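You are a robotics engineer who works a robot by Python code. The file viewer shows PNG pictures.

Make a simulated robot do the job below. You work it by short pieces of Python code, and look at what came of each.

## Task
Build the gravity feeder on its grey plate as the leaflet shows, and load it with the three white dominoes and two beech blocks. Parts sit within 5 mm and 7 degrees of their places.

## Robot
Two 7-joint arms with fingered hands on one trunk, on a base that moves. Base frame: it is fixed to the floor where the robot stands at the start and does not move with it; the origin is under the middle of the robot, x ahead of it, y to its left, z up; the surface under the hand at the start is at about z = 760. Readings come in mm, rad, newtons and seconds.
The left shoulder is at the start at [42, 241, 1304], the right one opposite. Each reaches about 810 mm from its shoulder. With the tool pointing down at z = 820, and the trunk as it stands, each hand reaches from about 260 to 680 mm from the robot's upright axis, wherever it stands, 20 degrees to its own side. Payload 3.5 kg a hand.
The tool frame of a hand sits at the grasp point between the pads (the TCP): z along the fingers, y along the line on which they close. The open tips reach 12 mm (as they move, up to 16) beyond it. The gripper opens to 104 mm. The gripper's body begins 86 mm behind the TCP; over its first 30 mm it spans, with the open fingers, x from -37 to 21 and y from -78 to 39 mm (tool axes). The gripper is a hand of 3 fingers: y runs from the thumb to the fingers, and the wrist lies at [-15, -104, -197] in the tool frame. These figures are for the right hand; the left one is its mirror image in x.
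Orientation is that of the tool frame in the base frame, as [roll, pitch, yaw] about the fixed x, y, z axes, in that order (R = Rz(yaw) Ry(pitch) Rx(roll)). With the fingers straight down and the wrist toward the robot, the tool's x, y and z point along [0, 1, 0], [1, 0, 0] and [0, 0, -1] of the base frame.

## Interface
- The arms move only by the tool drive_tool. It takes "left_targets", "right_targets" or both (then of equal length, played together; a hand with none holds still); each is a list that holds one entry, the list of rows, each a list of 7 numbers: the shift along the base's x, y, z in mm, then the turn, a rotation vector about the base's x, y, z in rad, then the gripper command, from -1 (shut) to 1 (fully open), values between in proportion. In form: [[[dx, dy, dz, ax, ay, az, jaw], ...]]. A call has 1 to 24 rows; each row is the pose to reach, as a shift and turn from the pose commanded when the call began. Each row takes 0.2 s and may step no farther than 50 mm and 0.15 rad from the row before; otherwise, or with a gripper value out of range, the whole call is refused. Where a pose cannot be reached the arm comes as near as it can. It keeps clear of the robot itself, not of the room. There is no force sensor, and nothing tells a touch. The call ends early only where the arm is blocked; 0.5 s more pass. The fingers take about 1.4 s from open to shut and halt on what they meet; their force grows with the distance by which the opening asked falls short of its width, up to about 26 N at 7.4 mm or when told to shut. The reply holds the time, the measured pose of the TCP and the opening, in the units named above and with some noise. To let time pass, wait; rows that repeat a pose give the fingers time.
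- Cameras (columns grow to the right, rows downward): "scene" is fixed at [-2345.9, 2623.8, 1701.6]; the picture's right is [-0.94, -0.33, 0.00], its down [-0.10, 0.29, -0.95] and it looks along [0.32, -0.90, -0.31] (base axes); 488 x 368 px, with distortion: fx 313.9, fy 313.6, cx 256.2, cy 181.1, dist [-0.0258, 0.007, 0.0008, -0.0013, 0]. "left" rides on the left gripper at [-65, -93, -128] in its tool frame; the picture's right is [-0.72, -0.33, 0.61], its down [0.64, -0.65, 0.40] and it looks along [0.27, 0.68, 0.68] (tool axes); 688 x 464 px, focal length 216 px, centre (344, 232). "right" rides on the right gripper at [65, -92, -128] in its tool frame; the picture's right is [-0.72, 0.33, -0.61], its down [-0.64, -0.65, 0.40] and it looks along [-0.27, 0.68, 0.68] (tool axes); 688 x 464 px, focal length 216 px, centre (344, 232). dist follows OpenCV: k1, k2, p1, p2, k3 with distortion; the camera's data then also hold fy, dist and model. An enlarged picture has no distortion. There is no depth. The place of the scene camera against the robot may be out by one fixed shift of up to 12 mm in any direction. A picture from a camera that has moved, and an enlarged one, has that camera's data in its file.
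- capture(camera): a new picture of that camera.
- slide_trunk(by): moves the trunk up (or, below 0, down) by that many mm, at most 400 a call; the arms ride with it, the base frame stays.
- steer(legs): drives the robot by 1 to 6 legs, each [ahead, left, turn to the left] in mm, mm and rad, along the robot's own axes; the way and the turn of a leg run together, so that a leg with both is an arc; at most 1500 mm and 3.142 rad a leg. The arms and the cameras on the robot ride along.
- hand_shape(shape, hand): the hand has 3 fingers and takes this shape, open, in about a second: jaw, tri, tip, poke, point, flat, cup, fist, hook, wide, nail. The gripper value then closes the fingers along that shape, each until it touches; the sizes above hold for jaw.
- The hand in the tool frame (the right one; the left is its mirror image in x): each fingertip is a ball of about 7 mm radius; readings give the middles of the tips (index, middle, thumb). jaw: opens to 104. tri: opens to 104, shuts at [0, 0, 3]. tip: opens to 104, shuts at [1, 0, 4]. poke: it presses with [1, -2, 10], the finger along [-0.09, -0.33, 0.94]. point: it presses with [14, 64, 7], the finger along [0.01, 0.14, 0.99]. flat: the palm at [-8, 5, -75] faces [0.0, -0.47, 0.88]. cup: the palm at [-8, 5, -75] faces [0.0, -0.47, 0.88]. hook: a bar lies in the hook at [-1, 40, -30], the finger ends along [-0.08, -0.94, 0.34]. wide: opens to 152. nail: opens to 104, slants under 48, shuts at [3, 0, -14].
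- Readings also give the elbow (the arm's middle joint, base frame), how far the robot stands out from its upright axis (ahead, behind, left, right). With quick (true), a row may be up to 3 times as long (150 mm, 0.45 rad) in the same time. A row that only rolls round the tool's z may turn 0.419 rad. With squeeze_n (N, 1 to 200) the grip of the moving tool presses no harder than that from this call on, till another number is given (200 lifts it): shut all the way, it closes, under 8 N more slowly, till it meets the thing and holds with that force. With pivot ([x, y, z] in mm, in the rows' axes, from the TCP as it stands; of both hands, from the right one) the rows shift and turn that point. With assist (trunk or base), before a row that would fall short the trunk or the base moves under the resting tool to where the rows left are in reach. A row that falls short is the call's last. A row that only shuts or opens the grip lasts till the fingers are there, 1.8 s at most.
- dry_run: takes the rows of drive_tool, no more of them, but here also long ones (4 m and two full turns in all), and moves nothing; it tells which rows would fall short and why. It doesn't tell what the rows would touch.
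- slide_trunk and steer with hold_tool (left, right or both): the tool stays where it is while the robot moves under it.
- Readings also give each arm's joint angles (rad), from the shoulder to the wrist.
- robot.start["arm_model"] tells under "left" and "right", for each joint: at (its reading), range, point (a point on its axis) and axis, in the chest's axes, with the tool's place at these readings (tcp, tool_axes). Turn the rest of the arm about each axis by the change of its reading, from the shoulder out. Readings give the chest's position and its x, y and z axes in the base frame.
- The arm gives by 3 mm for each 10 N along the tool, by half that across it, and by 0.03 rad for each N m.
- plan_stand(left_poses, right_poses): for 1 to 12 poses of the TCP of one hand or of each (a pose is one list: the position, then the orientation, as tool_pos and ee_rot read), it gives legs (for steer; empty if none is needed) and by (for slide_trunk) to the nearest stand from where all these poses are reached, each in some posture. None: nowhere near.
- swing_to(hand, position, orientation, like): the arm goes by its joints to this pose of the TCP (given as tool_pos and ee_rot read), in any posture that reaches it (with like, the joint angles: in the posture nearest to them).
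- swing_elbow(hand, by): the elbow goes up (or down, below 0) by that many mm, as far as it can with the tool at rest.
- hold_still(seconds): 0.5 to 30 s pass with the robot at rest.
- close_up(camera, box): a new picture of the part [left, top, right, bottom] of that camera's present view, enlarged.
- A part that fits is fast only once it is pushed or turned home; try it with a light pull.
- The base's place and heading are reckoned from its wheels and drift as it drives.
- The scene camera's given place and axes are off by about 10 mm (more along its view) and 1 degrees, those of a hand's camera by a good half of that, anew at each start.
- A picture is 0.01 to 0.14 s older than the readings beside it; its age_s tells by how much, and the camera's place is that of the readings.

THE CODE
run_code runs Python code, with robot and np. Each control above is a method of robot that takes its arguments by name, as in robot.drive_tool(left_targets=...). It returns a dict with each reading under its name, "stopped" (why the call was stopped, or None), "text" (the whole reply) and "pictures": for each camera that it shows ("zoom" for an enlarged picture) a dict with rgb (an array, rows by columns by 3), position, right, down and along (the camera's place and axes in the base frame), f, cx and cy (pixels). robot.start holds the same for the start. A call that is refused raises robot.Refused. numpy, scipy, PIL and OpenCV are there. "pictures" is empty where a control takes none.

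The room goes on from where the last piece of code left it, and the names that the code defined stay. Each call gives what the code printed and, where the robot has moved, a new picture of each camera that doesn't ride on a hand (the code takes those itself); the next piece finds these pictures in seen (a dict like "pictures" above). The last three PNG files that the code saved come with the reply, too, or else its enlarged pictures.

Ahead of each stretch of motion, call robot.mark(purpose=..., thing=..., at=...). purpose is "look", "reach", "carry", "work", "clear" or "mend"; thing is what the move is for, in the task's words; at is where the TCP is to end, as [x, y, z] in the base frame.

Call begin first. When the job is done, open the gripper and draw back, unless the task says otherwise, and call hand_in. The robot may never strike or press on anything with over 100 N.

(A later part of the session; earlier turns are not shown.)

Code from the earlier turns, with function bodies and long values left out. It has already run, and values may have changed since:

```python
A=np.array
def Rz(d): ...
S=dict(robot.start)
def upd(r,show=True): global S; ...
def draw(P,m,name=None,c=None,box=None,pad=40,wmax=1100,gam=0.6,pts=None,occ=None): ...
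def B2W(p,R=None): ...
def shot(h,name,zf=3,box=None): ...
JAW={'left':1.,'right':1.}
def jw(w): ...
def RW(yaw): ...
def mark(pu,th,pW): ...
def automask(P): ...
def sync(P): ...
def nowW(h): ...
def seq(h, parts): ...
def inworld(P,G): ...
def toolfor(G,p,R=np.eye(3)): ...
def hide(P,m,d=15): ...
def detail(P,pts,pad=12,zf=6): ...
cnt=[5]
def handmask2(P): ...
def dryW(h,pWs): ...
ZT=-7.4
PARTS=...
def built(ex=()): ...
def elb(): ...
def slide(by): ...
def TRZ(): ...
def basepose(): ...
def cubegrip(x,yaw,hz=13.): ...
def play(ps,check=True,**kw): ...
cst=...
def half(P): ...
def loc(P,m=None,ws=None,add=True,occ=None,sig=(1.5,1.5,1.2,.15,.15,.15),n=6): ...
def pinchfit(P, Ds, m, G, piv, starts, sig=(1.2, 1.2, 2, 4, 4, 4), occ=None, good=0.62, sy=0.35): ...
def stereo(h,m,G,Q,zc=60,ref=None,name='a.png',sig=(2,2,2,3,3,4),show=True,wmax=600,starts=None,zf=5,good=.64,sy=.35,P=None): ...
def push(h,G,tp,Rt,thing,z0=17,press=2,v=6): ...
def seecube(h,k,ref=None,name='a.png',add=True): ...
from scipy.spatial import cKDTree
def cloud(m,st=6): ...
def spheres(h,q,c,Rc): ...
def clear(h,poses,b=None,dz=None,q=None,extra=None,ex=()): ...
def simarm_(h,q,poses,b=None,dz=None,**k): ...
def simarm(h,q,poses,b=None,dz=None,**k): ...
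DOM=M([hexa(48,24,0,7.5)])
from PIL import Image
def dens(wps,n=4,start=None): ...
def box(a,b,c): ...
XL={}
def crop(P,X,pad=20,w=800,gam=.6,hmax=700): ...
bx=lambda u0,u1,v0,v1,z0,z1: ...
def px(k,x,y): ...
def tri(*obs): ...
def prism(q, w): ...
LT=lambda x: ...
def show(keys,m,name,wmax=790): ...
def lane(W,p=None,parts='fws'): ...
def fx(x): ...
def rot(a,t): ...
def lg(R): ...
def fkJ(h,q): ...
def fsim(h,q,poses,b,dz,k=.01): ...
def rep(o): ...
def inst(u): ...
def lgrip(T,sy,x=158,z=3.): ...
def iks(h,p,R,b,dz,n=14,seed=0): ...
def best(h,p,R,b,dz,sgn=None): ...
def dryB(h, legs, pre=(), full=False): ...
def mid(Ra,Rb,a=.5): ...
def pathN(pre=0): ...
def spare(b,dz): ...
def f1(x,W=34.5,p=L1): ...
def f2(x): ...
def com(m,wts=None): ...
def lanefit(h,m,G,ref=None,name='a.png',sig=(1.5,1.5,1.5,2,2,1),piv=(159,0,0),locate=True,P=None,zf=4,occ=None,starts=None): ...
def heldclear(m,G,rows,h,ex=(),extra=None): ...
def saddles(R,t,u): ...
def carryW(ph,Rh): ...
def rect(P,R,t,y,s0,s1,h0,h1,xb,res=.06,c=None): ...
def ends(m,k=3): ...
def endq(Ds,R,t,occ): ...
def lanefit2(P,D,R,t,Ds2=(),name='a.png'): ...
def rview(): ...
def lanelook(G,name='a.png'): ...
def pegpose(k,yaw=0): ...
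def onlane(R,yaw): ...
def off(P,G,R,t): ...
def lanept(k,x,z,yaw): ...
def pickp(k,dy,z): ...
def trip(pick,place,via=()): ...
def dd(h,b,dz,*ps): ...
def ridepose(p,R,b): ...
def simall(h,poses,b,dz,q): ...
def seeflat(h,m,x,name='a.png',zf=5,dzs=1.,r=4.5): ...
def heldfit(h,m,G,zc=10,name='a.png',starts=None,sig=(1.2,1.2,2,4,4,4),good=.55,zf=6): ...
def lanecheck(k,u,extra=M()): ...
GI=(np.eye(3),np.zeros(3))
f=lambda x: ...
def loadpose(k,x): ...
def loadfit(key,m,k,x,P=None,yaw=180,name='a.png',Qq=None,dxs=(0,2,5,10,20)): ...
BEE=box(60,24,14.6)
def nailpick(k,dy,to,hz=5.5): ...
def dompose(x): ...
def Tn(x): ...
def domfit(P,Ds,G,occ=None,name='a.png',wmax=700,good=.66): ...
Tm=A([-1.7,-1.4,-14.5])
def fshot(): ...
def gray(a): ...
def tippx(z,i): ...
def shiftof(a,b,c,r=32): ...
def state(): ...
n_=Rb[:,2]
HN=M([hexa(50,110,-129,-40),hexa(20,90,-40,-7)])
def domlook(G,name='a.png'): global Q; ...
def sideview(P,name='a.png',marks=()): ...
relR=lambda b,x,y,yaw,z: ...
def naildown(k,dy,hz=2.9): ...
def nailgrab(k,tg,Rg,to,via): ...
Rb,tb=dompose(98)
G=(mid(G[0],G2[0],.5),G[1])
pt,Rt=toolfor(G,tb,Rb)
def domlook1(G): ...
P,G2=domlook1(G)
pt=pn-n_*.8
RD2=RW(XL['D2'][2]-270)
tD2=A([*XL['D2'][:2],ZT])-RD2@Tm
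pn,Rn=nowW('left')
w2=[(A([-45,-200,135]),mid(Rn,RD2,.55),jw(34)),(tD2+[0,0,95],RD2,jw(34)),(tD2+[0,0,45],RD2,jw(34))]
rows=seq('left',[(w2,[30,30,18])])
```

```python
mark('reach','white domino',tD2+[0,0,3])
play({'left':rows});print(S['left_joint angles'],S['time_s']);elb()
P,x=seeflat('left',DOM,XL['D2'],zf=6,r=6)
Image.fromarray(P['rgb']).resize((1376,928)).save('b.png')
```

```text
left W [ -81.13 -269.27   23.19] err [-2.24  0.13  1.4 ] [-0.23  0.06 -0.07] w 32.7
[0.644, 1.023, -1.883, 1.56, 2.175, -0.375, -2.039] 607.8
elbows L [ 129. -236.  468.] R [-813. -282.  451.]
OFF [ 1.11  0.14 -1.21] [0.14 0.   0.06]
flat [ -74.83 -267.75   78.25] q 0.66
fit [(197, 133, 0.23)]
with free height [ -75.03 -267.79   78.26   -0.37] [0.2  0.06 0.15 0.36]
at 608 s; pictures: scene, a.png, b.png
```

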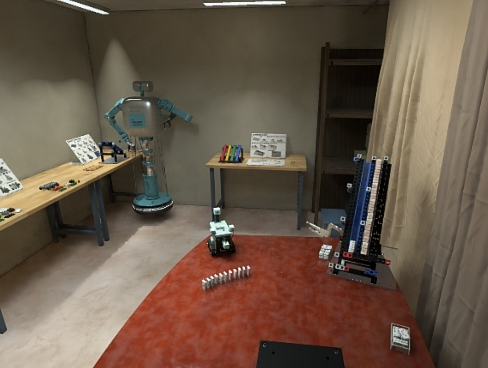

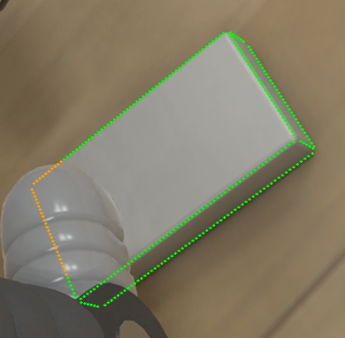

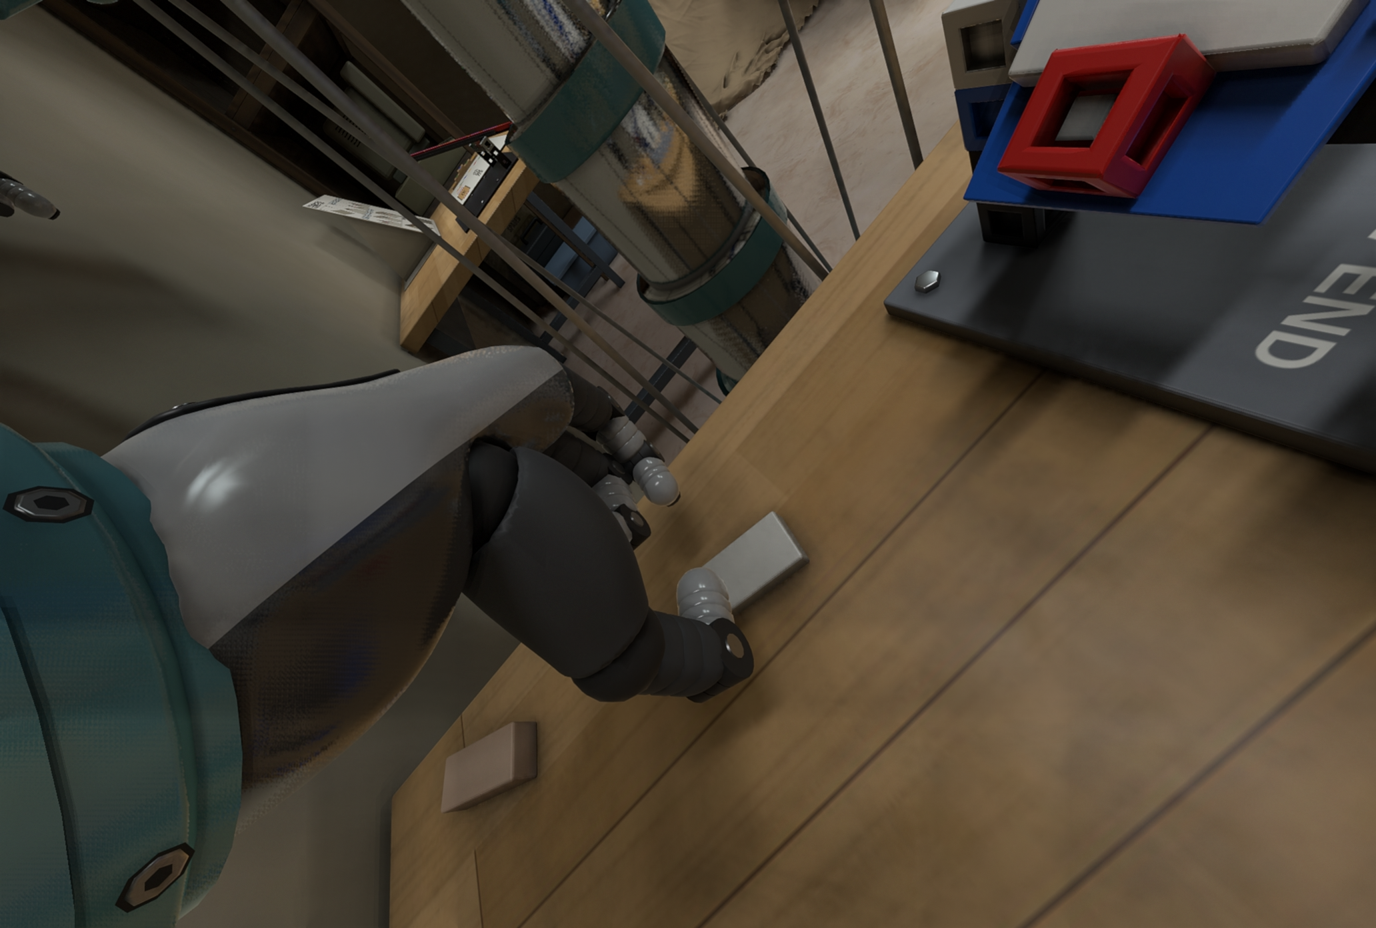

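```python
XL['D2']=x;tg,Rg=naildown('D2',-270,hz=2.6)
```

```text
left W [ -73.83 -269.47  -16.71] err [1.61 0.24 3.8 ] [-0.22  0.37 -0.27] w 34.7
commanded z -19.3 read -16.7 index px (-4, 0, 0.88) thumb px (-3, 4, 0.95) [[-2.3, 22.9, -14.6], [-1.0, -25.2, -15.9]]
at 610 s; pictures: scene, a.png
```

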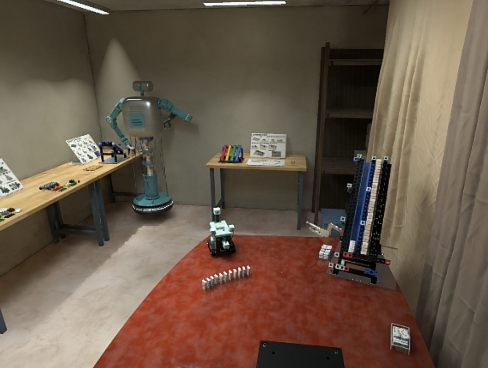

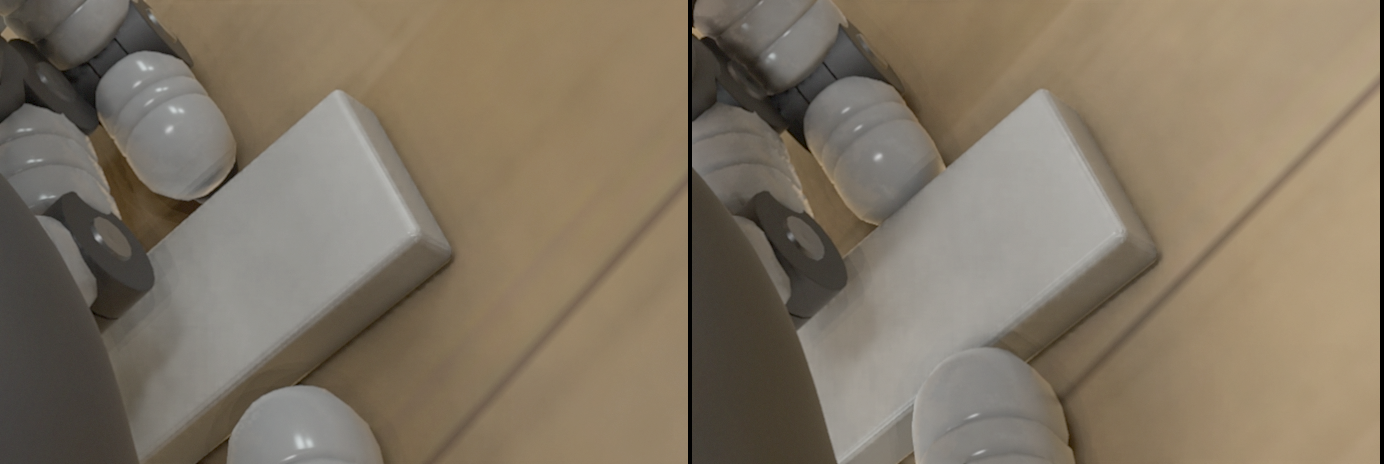

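```python
GD=(Rg.T@Rz(XL['D2'][2]-180),A([-.7,-1.,-7.2]));Rb,tb=dompose(122)
G,F5=nailgrab('D2',tg,Rg,toolfor(GD,tb,Rb)[0],(tg+[3,2,50],Rg,-1))
```

```text
left W [ -74.39 -269.63  -16.51] err [ 1.11 -0.06  4.  ] [-0.22  0.37 -0.27] w 25.0
[[-3.5, 16.6, -13.4], [-2.4, -21.4, -15.6]]
left W [ -74.25 -268.74   -3.51] err [1.01 0.84 0.6 ] [-0.14  0.09 -0.33] w 20.9
[[-2.1, 16.2, -14.2], [-2.3, -18.7, -15.2]] 611.6
against the good grip (-8, 5, 0.93) (-7, 6, 0.92)
left W [ -71.75 -265.99   28.79] err [0.33 1.43 1.9 ] [-0.14  0.09 -0.33] w 20.9
[[-2.1, 16.2, -14.2], [-2.3, -18.7, -15.2]] 612.5 creep px (0, 0, 0.98) (0, 0, 0.97)
quality [0.83]
fit [(135, 122, 0.18)]
obj d [-0.22 -0.03 -0.27  0.11  0.16 -0.09] sd [0.43 0.08 0.52 0.43 0.41 0.28]
turn in hand [-0.71  0.72 -0.48] shift [-0.5 -1.  -1. ] tips [[-0.9, -16.3, 7.8], [9.5, 3.0, 46.2], [-1.4, 18.6, 9.2]]
at 612 s; pictures: scene, b.png, a.png
```

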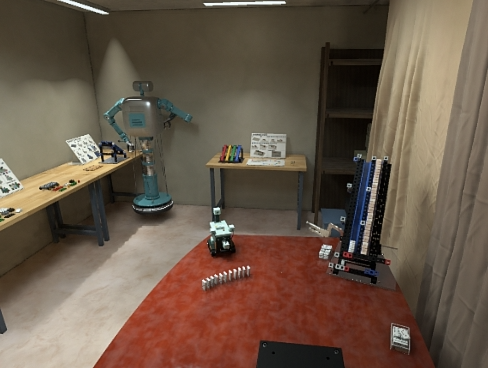

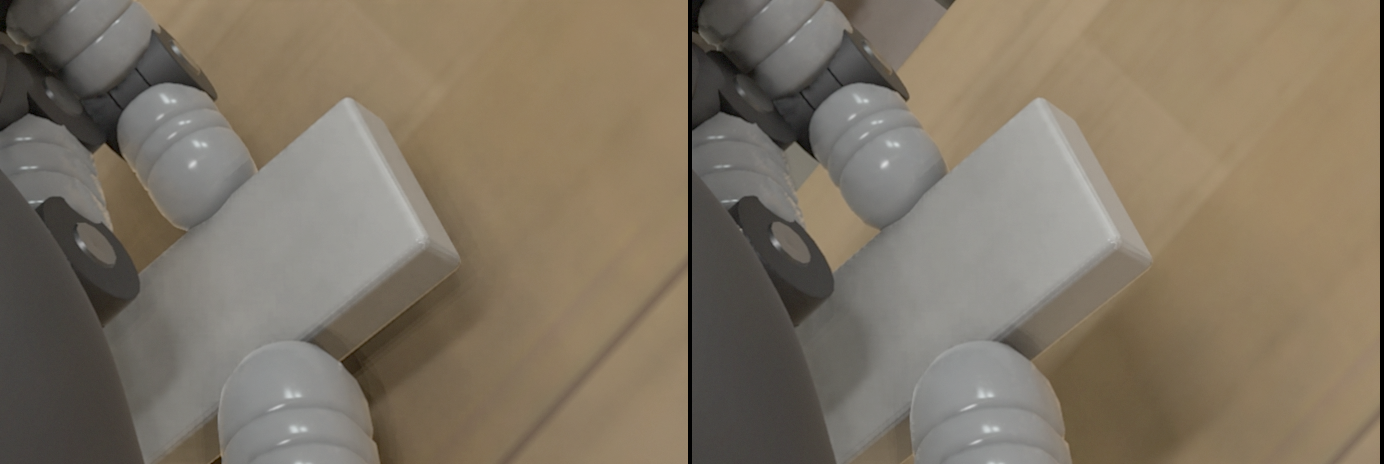

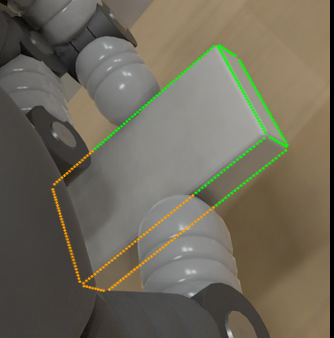

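```python
G=(G[0],G[1]+G[0]@A([.4,1.,1.]));pt,Rt=toolfor(G,tb,Rb)
wps=[(A([-65,-245,100]),mid(Rg,Rt,.25),-1),(A([-42,-150,160]),mid(Rg,Rt,.75),-1),(pt+n_*45,Rt,-1),(pt+n_*26,Rt,-1),(pt+n_*14,Rt,-1)]
rows=seq('left',[(wps,[28,30,26,14,7])]);o=heldclear(DOM,G,rows,'left');o2=heldclear(HN,GI,rows,'left')
simall('left',[(w[0],w[1]) for w in wps]+[(pt,Rt)],basepose(),TRZ(),S['left_joint angles'])
print(dd('left',basepose(),TRZ(),*[(w[0],w[1]) for w in wps]))
assert dryW('left',[(w[0],w[1]) for w in wps]+[(pt,Rt)]).startswith('every') and o2[:-5,0].min()>20
mark('carry','white domino',pt)
play({'left':rows});print(S['left_joint angles'],S['time_s']);P,G2=domlook1(G)
```

```text
held vs build [97, 88, 82, 81, 79, 75, 74, 75, 75, 78, 81, 82, 78, 67, 55, 42, 29, 17, 10, 7] leaflet 288 wall 275 bench 51
held vs build [95, 92, 93, 89, 85, 79, 77, 76, 77, 79, 80, 82, 74, 61, 54, 42, 28, 17, 10, 7] leaflet 279 wall 266 bench 51
     err 0/0 mg 0.11(j3) elbow [ 172. -114.  533.] q [-0.2  1.4 -1.6  2.2 -0.4 -0.9  1.8] {'build': (27, 'thumb'), 'leaflet': (252, 'cam'), 'wall': (214, 'fore'), 'back': (230, 'upper')}
[364, 266, 269, 285, 296]
left W [-35.44 -43.8  129.89] err [-1.16  0.01  2.33] [ 0.04 -0.38 -0.48] w 20.6
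[-0.75, 1.361, -0.983, 2.292, -0.283, -0.909, 1.602] 617.8
loc q [0.63, 0.63, 0.63, 0.63] d [ 1.37 -0.39  0.43 -0.2   0.33  0.41] tool [-34.3  -43.78 129.59] [ 28.69  27.21 -87.06]
OFF [ 0.07 -0.32 -2.03] [ 0.13 -0.04 -0.01]
quality [0.66]
fit [(140, 103, 0.23)]
obj d [-0.02  0.    0.08  0.01 -0.64  0.02] sd [0.29 0.08 1.12 0.55 0.43 0.2 ]
turn in hand [ 3.35 -2.01  1.43] shift [-0.8  0.3 -0.2] tips [[-1.4, -16.8, 7.4], [11.5, 4.1, 44.8], [-0.3, 19.4, 6.8]]
offset in target frame [ 1.1  0.6 14.6] turn [0.  0.1 0. ]
offset in target frame [ 0.4  0.9 14.4] turn [ 3.4 -1.9  1.5]
at 618 s; pictures: scene, a.png
```

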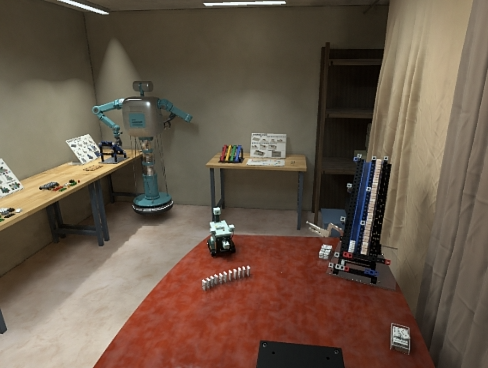

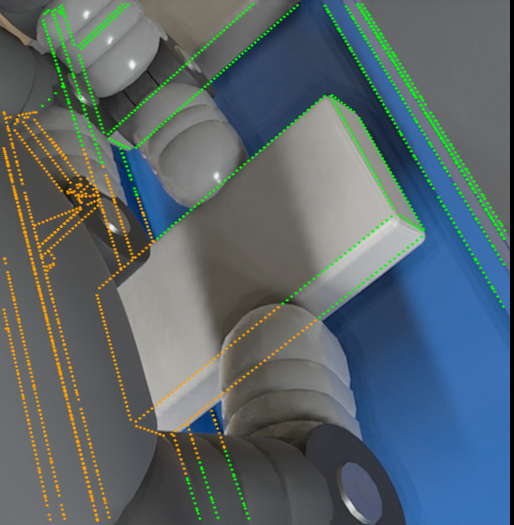

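```python
import inspect
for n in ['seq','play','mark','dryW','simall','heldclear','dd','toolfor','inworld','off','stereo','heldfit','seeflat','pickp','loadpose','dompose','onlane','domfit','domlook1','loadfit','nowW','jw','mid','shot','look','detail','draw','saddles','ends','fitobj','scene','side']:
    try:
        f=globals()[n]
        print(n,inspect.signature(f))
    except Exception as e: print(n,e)
print(nowW('left')); print(G); print(JAW)
print(PARTS.keys()); print(XL)
```

```text
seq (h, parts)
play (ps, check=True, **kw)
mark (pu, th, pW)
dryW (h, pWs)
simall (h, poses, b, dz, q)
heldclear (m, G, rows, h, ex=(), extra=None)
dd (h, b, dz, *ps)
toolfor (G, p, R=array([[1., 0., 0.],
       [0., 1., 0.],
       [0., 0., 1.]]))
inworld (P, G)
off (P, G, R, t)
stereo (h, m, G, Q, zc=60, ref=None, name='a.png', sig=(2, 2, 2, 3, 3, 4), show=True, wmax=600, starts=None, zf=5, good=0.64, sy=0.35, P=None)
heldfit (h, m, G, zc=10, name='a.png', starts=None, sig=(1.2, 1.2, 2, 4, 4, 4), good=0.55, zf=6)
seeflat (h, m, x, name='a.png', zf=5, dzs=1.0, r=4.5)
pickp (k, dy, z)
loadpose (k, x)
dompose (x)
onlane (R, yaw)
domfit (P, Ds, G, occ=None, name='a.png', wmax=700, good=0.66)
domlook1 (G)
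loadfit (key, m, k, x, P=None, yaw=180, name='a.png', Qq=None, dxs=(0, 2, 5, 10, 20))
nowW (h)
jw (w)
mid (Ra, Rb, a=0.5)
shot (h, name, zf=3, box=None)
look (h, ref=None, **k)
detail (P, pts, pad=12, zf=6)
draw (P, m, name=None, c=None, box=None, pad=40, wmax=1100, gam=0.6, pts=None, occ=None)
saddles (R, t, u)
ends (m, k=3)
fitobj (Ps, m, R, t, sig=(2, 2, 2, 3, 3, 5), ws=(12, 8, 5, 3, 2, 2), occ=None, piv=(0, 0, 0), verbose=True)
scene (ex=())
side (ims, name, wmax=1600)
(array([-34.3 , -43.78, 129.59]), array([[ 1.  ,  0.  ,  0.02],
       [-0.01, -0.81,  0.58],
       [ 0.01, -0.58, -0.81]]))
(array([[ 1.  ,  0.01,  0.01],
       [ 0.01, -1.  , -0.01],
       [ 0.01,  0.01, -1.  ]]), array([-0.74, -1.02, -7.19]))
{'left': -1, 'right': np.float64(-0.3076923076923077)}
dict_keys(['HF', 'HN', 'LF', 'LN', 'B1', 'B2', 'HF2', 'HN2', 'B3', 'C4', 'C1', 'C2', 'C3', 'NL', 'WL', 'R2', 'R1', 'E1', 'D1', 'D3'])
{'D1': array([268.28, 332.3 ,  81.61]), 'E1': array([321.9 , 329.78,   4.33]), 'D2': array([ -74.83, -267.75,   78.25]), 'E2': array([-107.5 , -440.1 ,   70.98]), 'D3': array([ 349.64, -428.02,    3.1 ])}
at 618 s; pictures: none, as the robot has not moved
```

```python
print(Rb,tb,n_)
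pt,Rt=toolfor(G,tb,Rb)
p,R=nowW('left')
print(pt,Rt, (p-pt), Rb.T@(p-pt))
r_=domlook1(G); print(r_)
```

```text
[[ 1.    0.01 -0.01]
 [-0.01  0.82 -0.57]
 [-0.    0.57  0.82]] [-36.22 -39.3  123.72] [-0.01 -0.57  0.82]
[-35.35 -35.94 117.3 ] [[ 1.    0.    0.02]
 [-0.01 -0.81  0.58]
 [ 0.01 -0.58 -0.81]] [ 1.05 -7.84 12.3 ] [ 1.12  0.62 14.57]
loc q [0.63, 0.63, 0.63, 0.63] d [ 1.38 -0.34  0.45 -0.21  0.34  0.41] tool [-34.31 -43.77 129.61] [ 28.67  27.2  -87.06]
OFF [ 0.07 -0.33 -2.05] [ 0.14 -0.04 -0.01]
quality [0.68]
fit [(140, 103, 0.21)]
obj d [-0.03 -0.    0.09  0.04 -0.44  0.01] sd [0.29 0.08 1.13 0.55 0.43 0.2 ]
turn in hand [ 3.35 -2.01  1.44] shift [-0.8  0.3 -0.1] tips [[-1.4, -16.8, 7.4], [11.5, 4.1, 44.8], [-0.3, 19.4, 6.8]]
offset in target frame [ 1.1  0.6 14.6] turn [0.  0.1 0. ]
offset in target frame [ 0.4  0.9 14.4] turn [ 3.4 -1.9  1.5]
({'position': array([ 298.2, -190.4, 1054.2]), 'right': array([-0.84,  0.43, -0.32]), 'down': array([0.43, 0.9 , 0.07]), 'along': array([ 0.32, -0.08, -0.94]), 'f': 647.0999999999999, 'cx': 1032.0, 'cy': 696.0, 'age_s': 0.042, 'rgb': array([[[ 79,  71,  60],
        [ 77,  71,  58],
        [ 79,  74,  60],
        ...,
        [ 19,  19,  20],
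        [ 17,  20,  18],
        [ 19,  21,  18]],

       [[ 80,  72,  60],
        [ 78,  73,  60],
        [ 78,  71,  58],
        ...,
        [ 19,  20,  19],
        [ 19,  20,  20],
        [ 19,  21,  19]],

       [[ 79,  72,  59],
        [ 80,  73,  60],
        [ 79,  72,  59],
        ...,
        [ 20,  19,  19],
        [ 20,  19,  19],
        [ 21,  20,  19]],

       ...,

       [[ 33,  57,  60],
        [ 32,  56,  60],
        [ 32,  55,  59],
        ...,
        [157, 130,  92],
        [157, 131,  93],
        [158, 131,  94]],

       [[ 32,  56,  60],
        [ 32,  55,  60],
        [ 32,  55,  59],
        ...,
        [156, 130,  92],
        [156, 131,  92],
        [156, 131,  92]],

       [[ 32,  57,  61],
        [ 34,  56,  61],
        [ 34,  57,  61],
        ...,
        [156, 130,  92],
        [156, 131,  91],
        [157, 132,  91]]], shape=(1392, 2064, 3), dtype=uint8), 'cam': 'left', 'S': {'stopped': None, 'time_s': 617.8, 'left_tool_pos': [363.3, -175.4, 898.0], 'left_ee_rot': [-2.518, -0.022, 0.245], 'left_gripper_width': 20.6, 'left_shape': 'nail', 'left_fingertips': [[-2.8, 15.9, -13.6], [8.9, -3.5, -52.2], [-2.3, -20.3, -14.7]], 'left_joint angles': [-0.75, 1.361, -0.983, 2.292, -0.283, -0.909, 1.602], 'left_elbow': [574.4, -165.5, 1317.6], 'right_tool_pos': [18.2, -658.2, 1070.2], 'right_ee_rot': [-3.141, 0.003, 1.988], 'right_gripper_width': 36.1, 'right_shape': 'tip', 'right_fingertips': [[-0.6, 24.7, 3.9], [-8.8, -3.8, -48.1], [-0.1, -26.1, 3.3]], 'right_joint angles': [0.595, 0.871, -0.817, 2.155, 1.45, -1.299, -0.74], 'right_elbow': [-325.8, -608.4, 1223.6], 'trunk travel left (down, up)': [-484.0, 270.0], 'robot x, y, heading': [74.2, -331.2, -1.296], 'stands out': [384.0, 240.0, 600.0, 532.0], 'chest position': [74.4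, -336.8, 1389.0], 'chest axes': [[0.2736, -0.9614, -0.0273], [0.9618, 0.2737, 0.0], [0.0075, -0.0263, 0.9996]], "left joints allow a turn about the tool's z of": [0.698, -1.396], "right joints allow a turn about the tool's z of": [0.698, -3.316], 'stopped in row 4 (right hand)': 'the arm was blocked; the commanded pose is now the measured one'}, 'Rn': array([[-0.84,  0.43,  0.32],
       [ 0.43,  0.9 , -0.08],
       [-0.32,  0.07, -0.94]]), 'tn': array([ 298.2, -190.4, 1054.2]), 'R': array([[-0.71,  0.65,  0.28],
       [ 0.63,  0.76, -0.16],
       [-0.32,  0.06, -0.95]]), 't': array([-98.65, -44.65, 285.58]), 'stand': 9, 'mask': array([[False, False, False, ..., False, False, False],
       [False, False, False, ..., False, False, False],
       [False, False, False, ..., False, False, False],
       ...,
       [ True,  True,  True, ..., False, False, False],
       [ True,  True,  True, ..., False, False, False],
       [ True,  True,  True, ..., False, False, False]], shape=(1392, 2064)), 'G': array([[[135.3 , 128.91, 116.61],
        [135.02, 129.15, 116.35],
        [135.1 , 129.5 , 116.15],
        ...,
        [ 64.46,  65.6 ,  65.12],
        [ 63.8 ,  66.35,  64.55],
        [ 63.91,  66.97,  64.16]],

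       [[135.64, 129.27, 116.77],
        [135.36, 129.36, 116.53],
        [135.27, 129.33, 116.14],
        ...,
        [ 64.94,  65.49,  64.75],
        [ 64.67,  66.08,  64.79],
        [ 64.82,  66.61,  64.59]],

       [[136.2 , 129.76, 116.93],
        [136.03, 129.79, 116.76],
        [135.72, 129.54, 116.37],
        ...,
        [ 65.47,  64.6 ,  63.94],
        [ 65.72,  65.01,  64.38],
        [ 66.04,  65.45,  64.38]],

       ...,

       [[ 84.27, 112.82, 116.8 ],
        [ 84.15, 112.5 , 116.7 ],
        [ 84.62, 112.59, 116.75],
        ...,
        [196.32, 177.89, 147.81],
        [196.52, 177.95, 147.87],
        [196.65, 177.98, 148.  ]],

       [[ 84.63, 112.88, 117.32],
        [ 84.72, 112.61, 117.18],
        [ 84.93, 112.59, 116.92],
        ...,
        [196.08, 177.89, 147.55],
        [196.21, 178.12, 147.37],
        [196.3 , 178.29, 147.39]],

       [[ 84.89, 113.  , 117.65],
        [ 85.22, 112.81, 117.54],
        [ 85.37, 112.83, 117.26],
        ...,
        [195.91, 177.89, 147.39],
        [196.08, 178.18, 147.02],
        [196.19, 178.41, 146.93]]], shape=(1392, 2064, 3), dtype=float32)}, (array([[ 1.  , -0.02, -0.02],
       [-0.02, -1.  ,  0.05],
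       [-0.02, -0.05, -1.  ]]), array([-1.51, -1.29, -7.05])))
at 618 s; pictures: a.png
```

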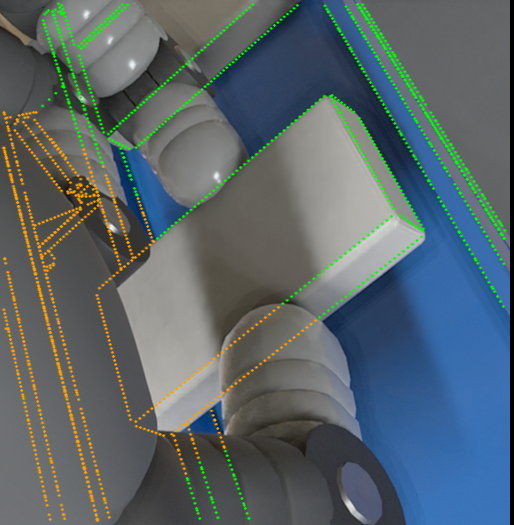

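```python
pt,Rt=toolfor(G,tb,Rb)
pt=pt+Rb@A([0.3,0,0])
mark('carry','white domino',pt)
rows=seq('left',[([(pt+n_*10.0,Rt,-1)],8)])
print(len(rows)); 
r=play({'left':rows})
print(nowW('left')[0], S['left_gripper_width'])
P,G2=domlook1(G)
```

```text
1
left W [-34.44 -40.86 126.89] err [0.36 1.28 3.44] [ 0.11 -0.21 -0.35] w 20.6
[-35.11 -41.67 125.49] 20.6
loc q [0.63, 0.63, 0.63, 0.63] d [ 1.49  0.43 -0.21 -0.15  0.39  0.37] tool [-33.95 -40.8  125.61] [ 28.61  27.16 -87.09]
OFF [-0.82 -1.46 -2.16] [ 0.22 -0.08 -0.06]
quality [0.68]
fit [(140, 102, 0.23)]
obj d [-0.03  0.    0.11  0.04 -0.42  0.03] sd [0.28 0.08 1.11 0.55 0.43 0.2 ]
turn in hand [ 3.36 -2.07  1.48] shift [-0.8  0.3 -0.1] tips [[-1.4, -16.9, 7.3], [11.5, 4.1, 44.7], [-0.3, 19.3, 6.8]]
offset in target frame [1.5 0.8 9.6] turn [-0.1  0.1  0. ]
offset in target frame [0.7 1.1 9.5] turn [ 3.3 -2.   1.5]
at 618 s; pictures: scene, a.png
```

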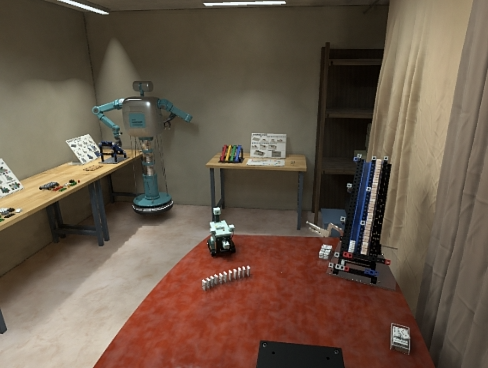

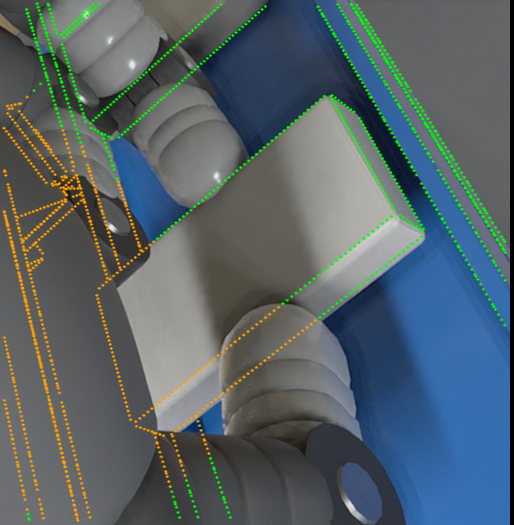

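```python
pt,Rt=toolfor(G,tb,Rb)
pt=pt+Rb@A([0.1,0.5,0])
rows=seq('left',[([(pt+n_*8.6,Rt,-1),(pt+n_*3.0,Rt,-1)],3)])
print(len(rows)); 
r=play({'left':rows})
print(nowW('left')[0], S['left_gripper_width'])
P,G2=domlook1(G)
```

```text
4
left W [-36.52 -40.09 118.49] err [ 0.34 -1.61  0.61] [-0.   -0.23 -0.36] w 20.6
[-35.26 -37.25 120.04] 20.6
loc q [0.62, 0.61, 0.61, 0.61] d [ 1.94  1.69  0.72 -0.14  0.4   0.29] tool [-35.85 -38.48 118.84] [ 28.64  27.16 -87.06]
OFF [-0.57 -0.12 -0.96] [ 0.27 -0.11 -0.14]
quality [0.64, 0.74]
fit [(105, 82, 0.27)]
obj d [ 0.02 -0.   -0.13 -0.11 -0.1   0.01] sd [0.19 0.06 0.65 0.5  0.81 0.21]
turn in hand [-2.79 -2.33  1.55] shift [ 0.  -0.6 -1.5] tips [[-2.2, -16.7, 7.0], [11.0, 0.1, 46.3], [-0.9, 19.3, 10.2]]
offset in target frame [-0.5 -1.2  2.7] turn [-0.   0.1  0. ]
offset in target frame [-0.4 -1.8  1.2] turn [-2.8 -2.3  1.6]
at 619 s; pictures: scene, a.png
```

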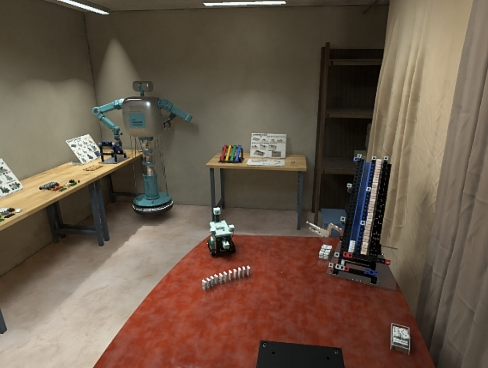

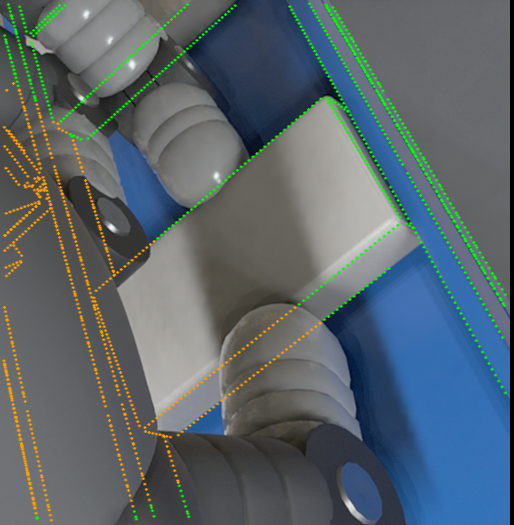

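```python
pt,Rt=toolfor(G,tb,Rb)
pt=pt+Rb@A([-0.3,-1.0,0])
r=play({'left':seq('left',[([(pt+n_*0.5,Rt,-1)],3)])})
mark('clear','white domino',pt+n_*45)
rows=seq('left',[('jaw',jw(31)),([(pt+n_*12,Rt,jw(31))],4),([(pt+n_*45,Rt,jw(31))],16)])
r=play({'left':rows},squeeze_n=5)
P=loadfit('D2',DOM,'WL',83.5,yaw=-90)
```

```text
left W [-36.93 -37.39 117.29] err [-0.56 -0.55  1.12] [-0.16 -0.23 -0.28] w 20.7
left W [-35.73 -62.98 154.19] err [ 0.85 -0.28  1.54] [-0.16 -0.23 -0.28] w 31.2
loc q [0.65, 0.65, 0.65, 0.65] d [ 2.15  0.62  0.21 -0.21  0.41  0.31] tool [-34.34 -62.28 153.7 ] [ 28.69  27.17 -87.04]
OFF [-2.01 -0.76 -1.06] [ 0.27 -0.11 -0.22]
D2 in lane: x,y,yaw,z [84.1  0.3 -0.8  0.1] q 0.62
at 623 s; pictures: scene, a.png
```

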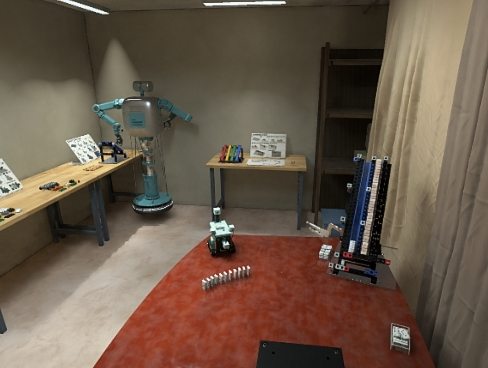

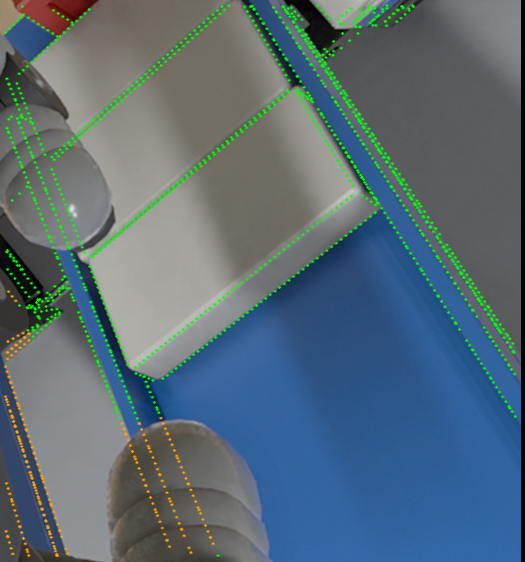

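```python
p0,R0=nowW('left')
pg,Rg=pickp('E2',-180,11.8)
Gp=(Rg.T@Rz(XL['E2'][2]-180),None)
print(pg,Rg)
b=basepose();print(b,TRZ())
Rb,tb=loadpose('NL',138)
Gp=(Rg.T@Rz(XL['E2'][2]-180),A([0,0,11.8]))
pt,Rt=toolfor(Gp,tb,Rb);print(pt,Rt,Gp)
print(dd('left',b,TRZ(),(pg,Rg),(pg+[0,0,45],Rg),(pt,Rt),(pt+n_*16,Rt),(pt+n_*50,Rt)))
print(dryW('left',[(pg+[0,0,45],Rg),(pg,Rg),(pg+[0,0,100],Rg),(pt+n_*50,Rt),(pt,Rt)]))
```

```text
[-107.5 -440.1    4.4] [[-0.33 -0.77  0.55]
 [-0.94  0.26 -0.21]
 [ 0.01 -0.58 -0.81]]
[-356.44 -117.18  -89.16] 84.20000000000005
[ 28.75 -31.   140.16] [[-0.01 -0.81  0.58]
 [-0.83  0.33  0.45]
 [-0.56 -0.47 -0.68]] (array([[ 1.  , -0.01,  0.01],
       [ 0.  , -0.81, -0.58],
       [ 0.02,  0.58, -0.81]]), array([ 0. ,  0. , 11.8]))
[497, 462, 328, 316, 293]
every row is in reach
at 623 s; pictures: scene
```

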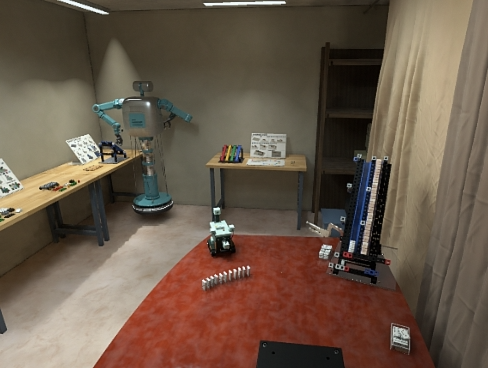

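```python
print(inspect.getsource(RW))
R0=A([[0,1,0],[1,0,0],[0,0,-1]],float)
print(RW(0),RW(-90))
m_,RL,tL=PARTS['WL'];print(onlane(RL,-90), nowW('left')[1])
pg,Rg=pickp('E2',-180,11.8)
print(pg,Rg)
b_=basepose()
Rb,tb=loadpose('NL',138)
Gp=(Rg.T@Rz(XL['E2'][2]-180),A([0,0,11.8]))
pt,Rt=toolfor(Gp,tb,Rb);print(pt,Rt,Gp)
print(dd('left',b_,TRZ(),(pg,Rg),(pg+[0,0,45],Rg),(pt,Rt),(pt+n_*16,Rt),(pt+n_*50,Rt)))
print(dryW('left',[(pg+[0,0,45],Rg),(pg,Rg),(pg+[0,0,100],Rg),(pt+n_*50,Rt),(pt,Rt)]))
import re
# which helper functions use the global names I touched?
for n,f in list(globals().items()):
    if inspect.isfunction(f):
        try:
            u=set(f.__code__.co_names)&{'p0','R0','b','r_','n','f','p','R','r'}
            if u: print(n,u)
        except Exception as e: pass
```

```text
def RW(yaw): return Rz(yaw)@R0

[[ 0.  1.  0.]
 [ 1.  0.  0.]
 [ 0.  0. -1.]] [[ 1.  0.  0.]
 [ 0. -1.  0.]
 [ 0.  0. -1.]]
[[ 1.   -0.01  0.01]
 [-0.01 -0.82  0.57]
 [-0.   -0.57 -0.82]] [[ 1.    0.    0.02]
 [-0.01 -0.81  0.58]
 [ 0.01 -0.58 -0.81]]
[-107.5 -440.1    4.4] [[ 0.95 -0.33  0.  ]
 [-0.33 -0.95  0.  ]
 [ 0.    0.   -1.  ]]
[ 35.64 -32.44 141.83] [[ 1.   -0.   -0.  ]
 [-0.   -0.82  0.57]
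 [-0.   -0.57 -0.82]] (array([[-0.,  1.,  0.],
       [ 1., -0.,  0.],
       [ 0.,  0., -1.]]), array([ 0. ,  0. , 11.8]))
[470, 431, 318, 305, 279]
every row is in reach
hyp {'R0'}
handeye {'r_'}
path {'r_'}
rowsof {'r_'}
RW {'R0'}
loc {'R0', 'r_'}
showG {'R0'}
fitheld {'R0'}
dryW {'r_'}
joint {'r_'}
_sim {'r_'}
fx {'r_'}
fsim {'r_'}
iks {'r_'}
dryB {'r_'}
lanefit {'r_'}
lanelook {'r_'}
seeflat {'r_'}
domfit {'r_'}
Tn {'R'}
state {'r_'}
at 623 s; pictures: scene
```

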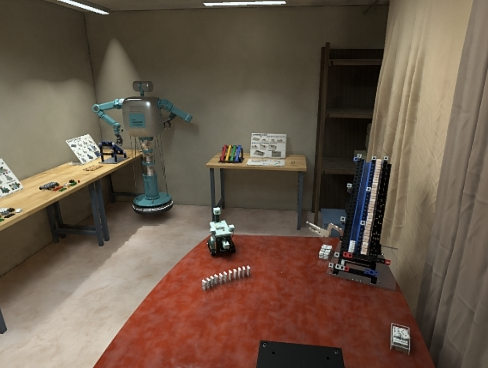

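```python
pc,Rc=nowW('left')
wps=[(A([-48,-150,165.]),mid(Rc,Rg,.3),jw(50)),(A([-98,-390,95.]),mid(Rc,Rg,.95),jw(70)),(pg+[0,0,45],Rg,jw(76))]
rows=seq('left',[(wps,[34,44,26])])
print(len(rows))
simall('left',[B2W(p_,R_) for p_,R_,j_ in rows],basepose(),TRZ(),S['left_joint angles'])
T1=cKDTree(cloud(built()))
print([round(float(T1.query(B2W(p_,R_)[0])[0])) for p_,R_,j_ in rows])
```

```text
13
     err 0/0 mg 0.06(j3) elbow [  86. -162.  395.] q [ 0.   0.8 -0.9  1.7  0.1 -0.5  0.7] {'build': (75, 'thumb'), 'leaflet': (268, 'upper'), 'wall': (65, 'knuckle'), 'back': (233, 'upper')}
[42, 61, 79, 85, 99, 123, 154, 188, 225, 255, 272, 291, 300]
at 623 s; pictures: none, as the robot has not moved
```

```python
mark('reach','beech block',pg)
r=play({'left':rows})
r=robot.hand_shape(shape='tip',hand='left');upd(r);JAW['left']=1.
P,x=seeflat('left',BEE,XL['E2'])
print(x,XL['E2'])
```

```text
left W [-107.53 -439.97   49.29] err [1.95 0.89 0.94] [ 0.02 -0.32 -0.21] w 73.9
OFF [-1.88 -1.51 -1.49] [-0.14  0.16  0.03]
flat [-107.53 -438.58   70.24] q 0.52
fit [(205, 146, 0.21)]
with free height [-107.57 -437.94   70.35    0.8 ] [0.07 0.39 0.17 0.49]
[-107.53 -438.58   70.24] [-107.5  -440.1    70.98]
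at 646 s; pictures: scene, a.png
```

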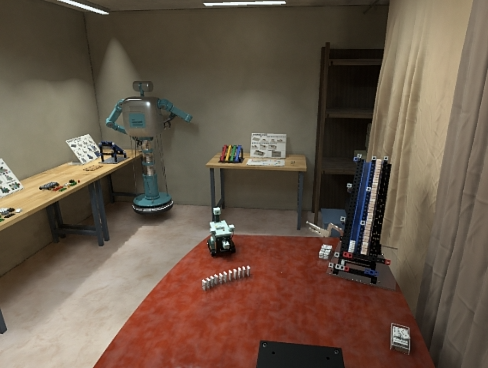

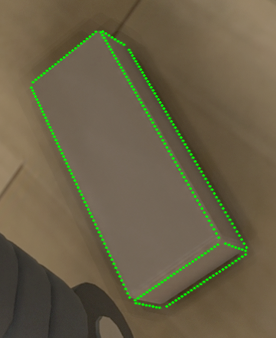

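```python
print(r['text'][:1500]); print(nowW('left'), nowW('right')[0]); print(basepose(),TRZ())
import PIL.Image
PIL.Image.fromarray(P['rgb']).resize((1032,696)).save('a.png')
```

```text
time_s: 626.7
left_tool_pos: [396.4, -576.4, 817.6]
left_ee_rot: [-3.136, -0.007, -0.077]
left_gripper_width: 94.7
left_shape: tip
left_fingertips: [[0.2, 56.5, 2.6], [9.3, -3.8, -47.1], [-0.5, -59.7, 0.2]]
left_joint angles: [0.089, 0.831, -0.937, 1.684, 0.063, -0.541, 0.815]
left_elbow: [517.7, -261.1, 1168.3]
right_tool_pos: [18.2, -658.2, 1070.2]
right_ee_rot: [-3.141, 0.003, 1.988]
right_gripper_width: 36.1
right_shape: tip
right_fingertips: [[-0.6, 24.7, 3.9], [-8.8, -3.8, -48.1], [-0.1, -26.1, 3.3]]
right_joint angles: [0.595, 0.871, -0.815, 2.155, 1.45, -1.299, -0.738]
right_elbow: [-325.8, -608.4, 1223.6]
trunk travel left (down, up): [-484.0, 270.0]
robot x, y, heading: [74.2, -331.2, -1.296]
stands out: [391.0, 240.0, 524.0, 532.0]
chest position: [74.4, -336.9, 1388.9]
chest axes: [[0.2736, -0.9614, -0.0274], [0.9618, 0.2737, 0.0], [0.0075, -0.0264, 0.9996]]
(array([-107.44, -439.34,   49.83]), array([[ 0.94, -0.33,  0.01],
       [-0.33, -0.94,  0.01],
       [ 0.  , -0.01, -1.  ]])) [-493.43 -420.16  302.38]
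[-356.47 -117.25  -89.16] 84.10000000000014
at 646 s; pictures: a.png
```

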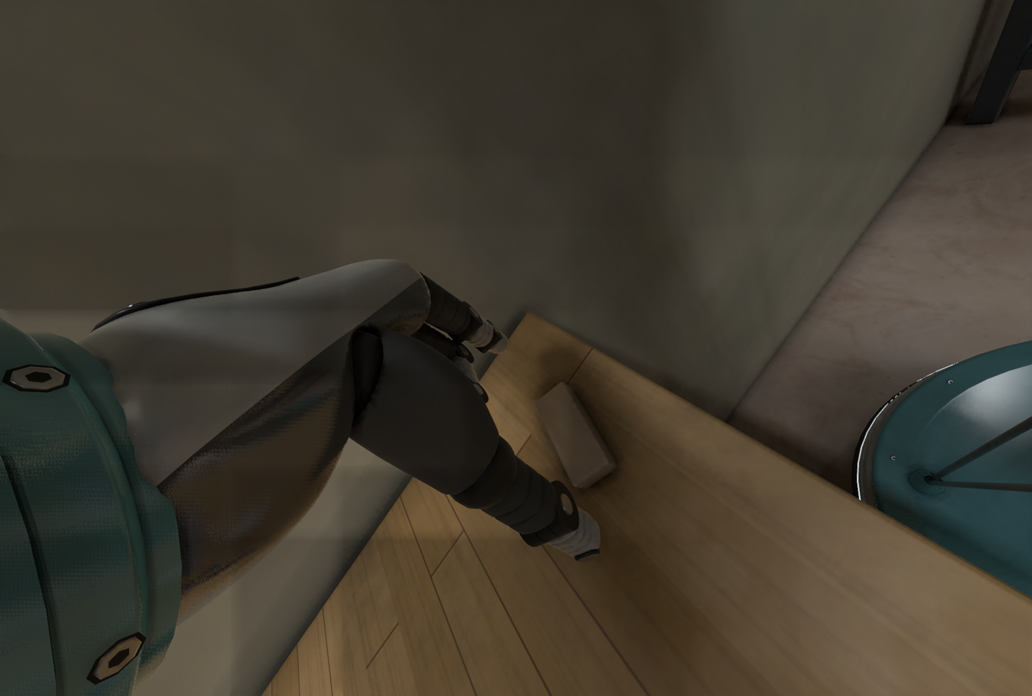

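```python
XL['E2']=A([-107.55,-438.3,70.3])
pg,Rg=pickp('E2',-180,11.8)
JAW['left']=jw(94)
rows=seq('left',[([(pg+[0,0,20],Rg,jw(74)),(pg,Rg,jw(70))],[10,7])])
print(len(rows))
r=play({'left':rows})
P,x=seeflat('left',BEE,XL['E2'])
pc,Rc=nowW('left');print(pc,pg, Rg.T@(A([x[0],x[1],pc[2]])-pc), S['left_fingertips'])
```

```text
7
left W [-108.57 -438.44    5.19] err [0.93 1.11 2.28] [-0.29 -0.07 -0.13] w 71.4
OFF [-1.03 -1.44 -1.55] [0.23 0.1  0.2 ]
flat [-107.41 -439.64   70.38] q 0.5
fit [(183, 125, 0.51)]
with free height [-107.43 -439.59   70.38    0.08] [0.11 0.27 0.17 0.45]
[-108.39 -438.15    4.46] [-107.55 -438.3     4.4 ] [1.42 1.07 0.  ] [[0.0, 43.8, 3.8], [9.3, -3.8, -47.1], [0.0, -42.2, 2.6]]
at 650 s; pictures: scene, a.png
```

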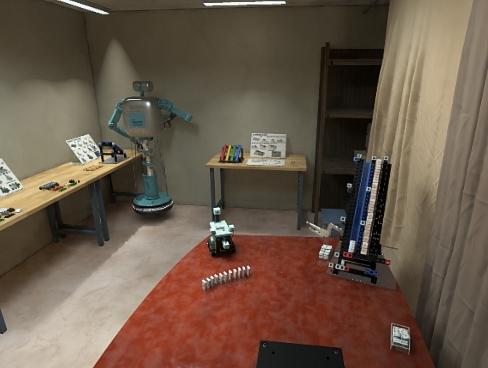

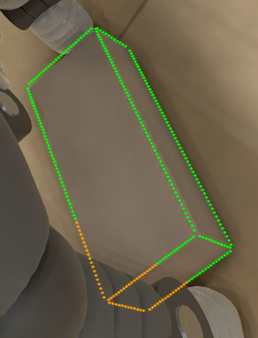

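```python
r=play({'left':seq('left',[('jaw',-1.)])},squeeze_n=6)
print(S['left_gripper_width'],S['left_fingertips'])
pc,Rc=nowW('left')
G=(Rc.T@Rz(x[2]-180),Rc.T@(A([x[0],x[1],ZT])-pc)); G[1][1]=0.;print(G)
G=heldfit('left',BEE,G,zc=8.5);print(G)
```

```text
left W [-108.33 -438.3     5.19] err [1.13 1.31 2.28] [-0.29 -0.07 -0.13] w 58.3
58.3 [[-0.1, 36.1, 4.2], [8.6, -2.4, -48.8], [0.0, -35.3, 3.7]]
(array([[ 0.  ,  1.  , -0.  ],
       [ 1.  , -0.  ,  0.01],
       [ 0.01, -0.  , -1.  ]]), array([ 1.43,  0.  , 11.87]))
OFF [-1.21 -1.63 -1.59] [0.19 0.12 0.19]
quality [0.63]
turn in hand [3.21 2.83 0.66] tips [[35.7, -1.8, 9.0], [-5.5, 10.4, 59.2], [-35.6, -0.7, 5.5]]
(array([[ 0.02,  1.  , -0.06],
       [ 1.  , -0.01,  0.06],
       [ 0.06, -0.06, -1.  ]]), array([ 1.62, -0.09, 11.08]))
at 651 s; pictures: scene, a.png
```

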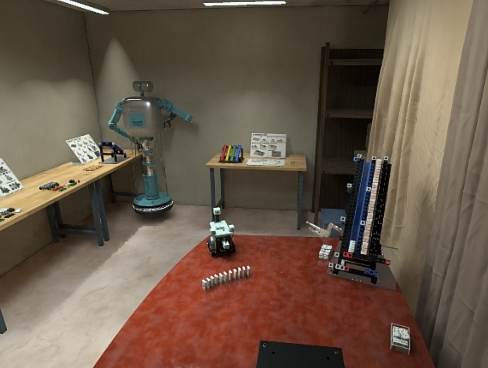

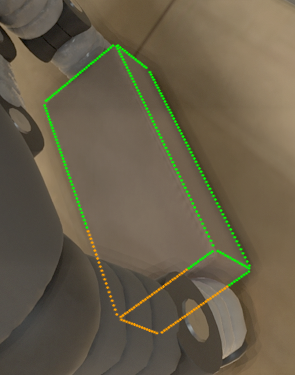

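```python
P,x=seeflat('left',BEE,XL['E2'])
pc,Rc=nowW('left')
G=(Rc.T@Rz(x[2]-180),Rc.T@(A([x[0],x[1],ZT])-pc));print(G)
Pg=P
Rb,tb=loadpose('NL',138);n_=Rb[:,2]
pt,Rt=toolfor(G,tb,Rb)
wps=[(pc+[0,0,14],Rc,-1),(pc+[8,25,70],Rc,-1),(A([5,-190,165.]),mid(Rc,Rt,.75),-1),(pt+n_*55,Rt,-1),(pt+n_*17,Rt,-1)]
rows=seq('left',[(wps,[7,22,34,24,12])])
print(len(rows))
simall('left',[B2W(p_,R_) for p_,R_,j_ in rows],basepose(),TRZ(),S['left_joint angles'])
heldclear(BEE,G,rows,'left')
print(dd('left',basepose(),TRZ(),*[w[:2] for w in wps]))
```

```text
OFF [-1.21 -1.63 -1.59] [0.19 0.12 0.19]
flat [-106.57 -438.52   69.92] q 0.5
fit [(169, 122, 0.39)]
with free height [-106.56 -439.     69.94   -0.49] [0.07 0.42 0.16 0.43]
(array([[-0.  ,  1.  , -0.  ],
       [ 1.  ,  0.  ,  0.01],
       [ 0.01, -0.  , -1.  ]]), array([ 1.67, -0.13, 11.9 ]))
23
     err 0/0 mg 0.13(j3) elbow [ 187. -141.  608.] q [-0.6  1.6 -1.2  2.2 -0.5 -0.7  2. ] {'build': (55, 'thumb'), 'leaflet': (254, 'knuckle'), 'wall': (67, 'knuckle'), 'back': (227, 'upper')}
held vs build [272, 271, 265, 254, 244, 224, 194, 166, 140, 118, 101, 92, 88, 84, 77, 69, 62, 53, 47, 38, 27, 15, 10] leaflet 236 wall 94 bench 3
[457, 398, 276, 274, 303]
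at 651 s; pictures: a.png
```

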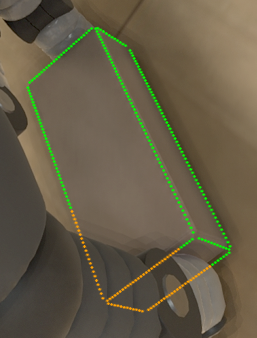

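```python
mark('carry','beech block',pt)
r=play({'left':rows})
print(S['left_gripper_width'],S['left_fingertips'])
P,G2,Ds=stereo('left',BEE,G,None,zc=8.,starts=cst,sig=(1,1,1.5,4,3,2),good=.55)
off(P,G,Rb,tb);off(P,G2,Rb,tb)
D=Ds[0];draw(D,BEE.T(*inworld(P,G))+built(),'b.png',wmax=700,box=[0,0,9999,9999]);
```

```text
left W [ 32.18 -43.02 154.29] err [-0.37  0.43  0.06] [ 0.11  0.09 -0.41] w 55.7
55.7 [[-0.1, 36.1, 4.2], [9.0, -2.2, -57.7], [0.0, -35.3, 3.7]]
loc q [0.72, 0.72, 0.72, 0.72] d [ 1.77  1.09 -0.52 -0.16  0.26  0.29] tool [ 33.72 -42.21 153.51] [ 26.76  27.52 -86.89]
quality [0.78]
PART at [ 35.07 -35.78 143.71] tilt [33.09 -0.26] yaw -89.4
tips in part frame [[35.7, -1.8, 7.9], [-3.1, 8.5, 69.3], [-35.7, -1.0, 7.6]]
OFF [-0.91 -1.62  0.72] [ 0.18 -0.15  0.02]
offset in target frame [ 1.2 -0.3 15.1] turn [-0.3  0.1 -0. ]
offset in target frame [ 1.7 -0.6 15.3] turn [0.4 0.4 0.8]
at 656 s; pictures: scene, a.png, b.png
```

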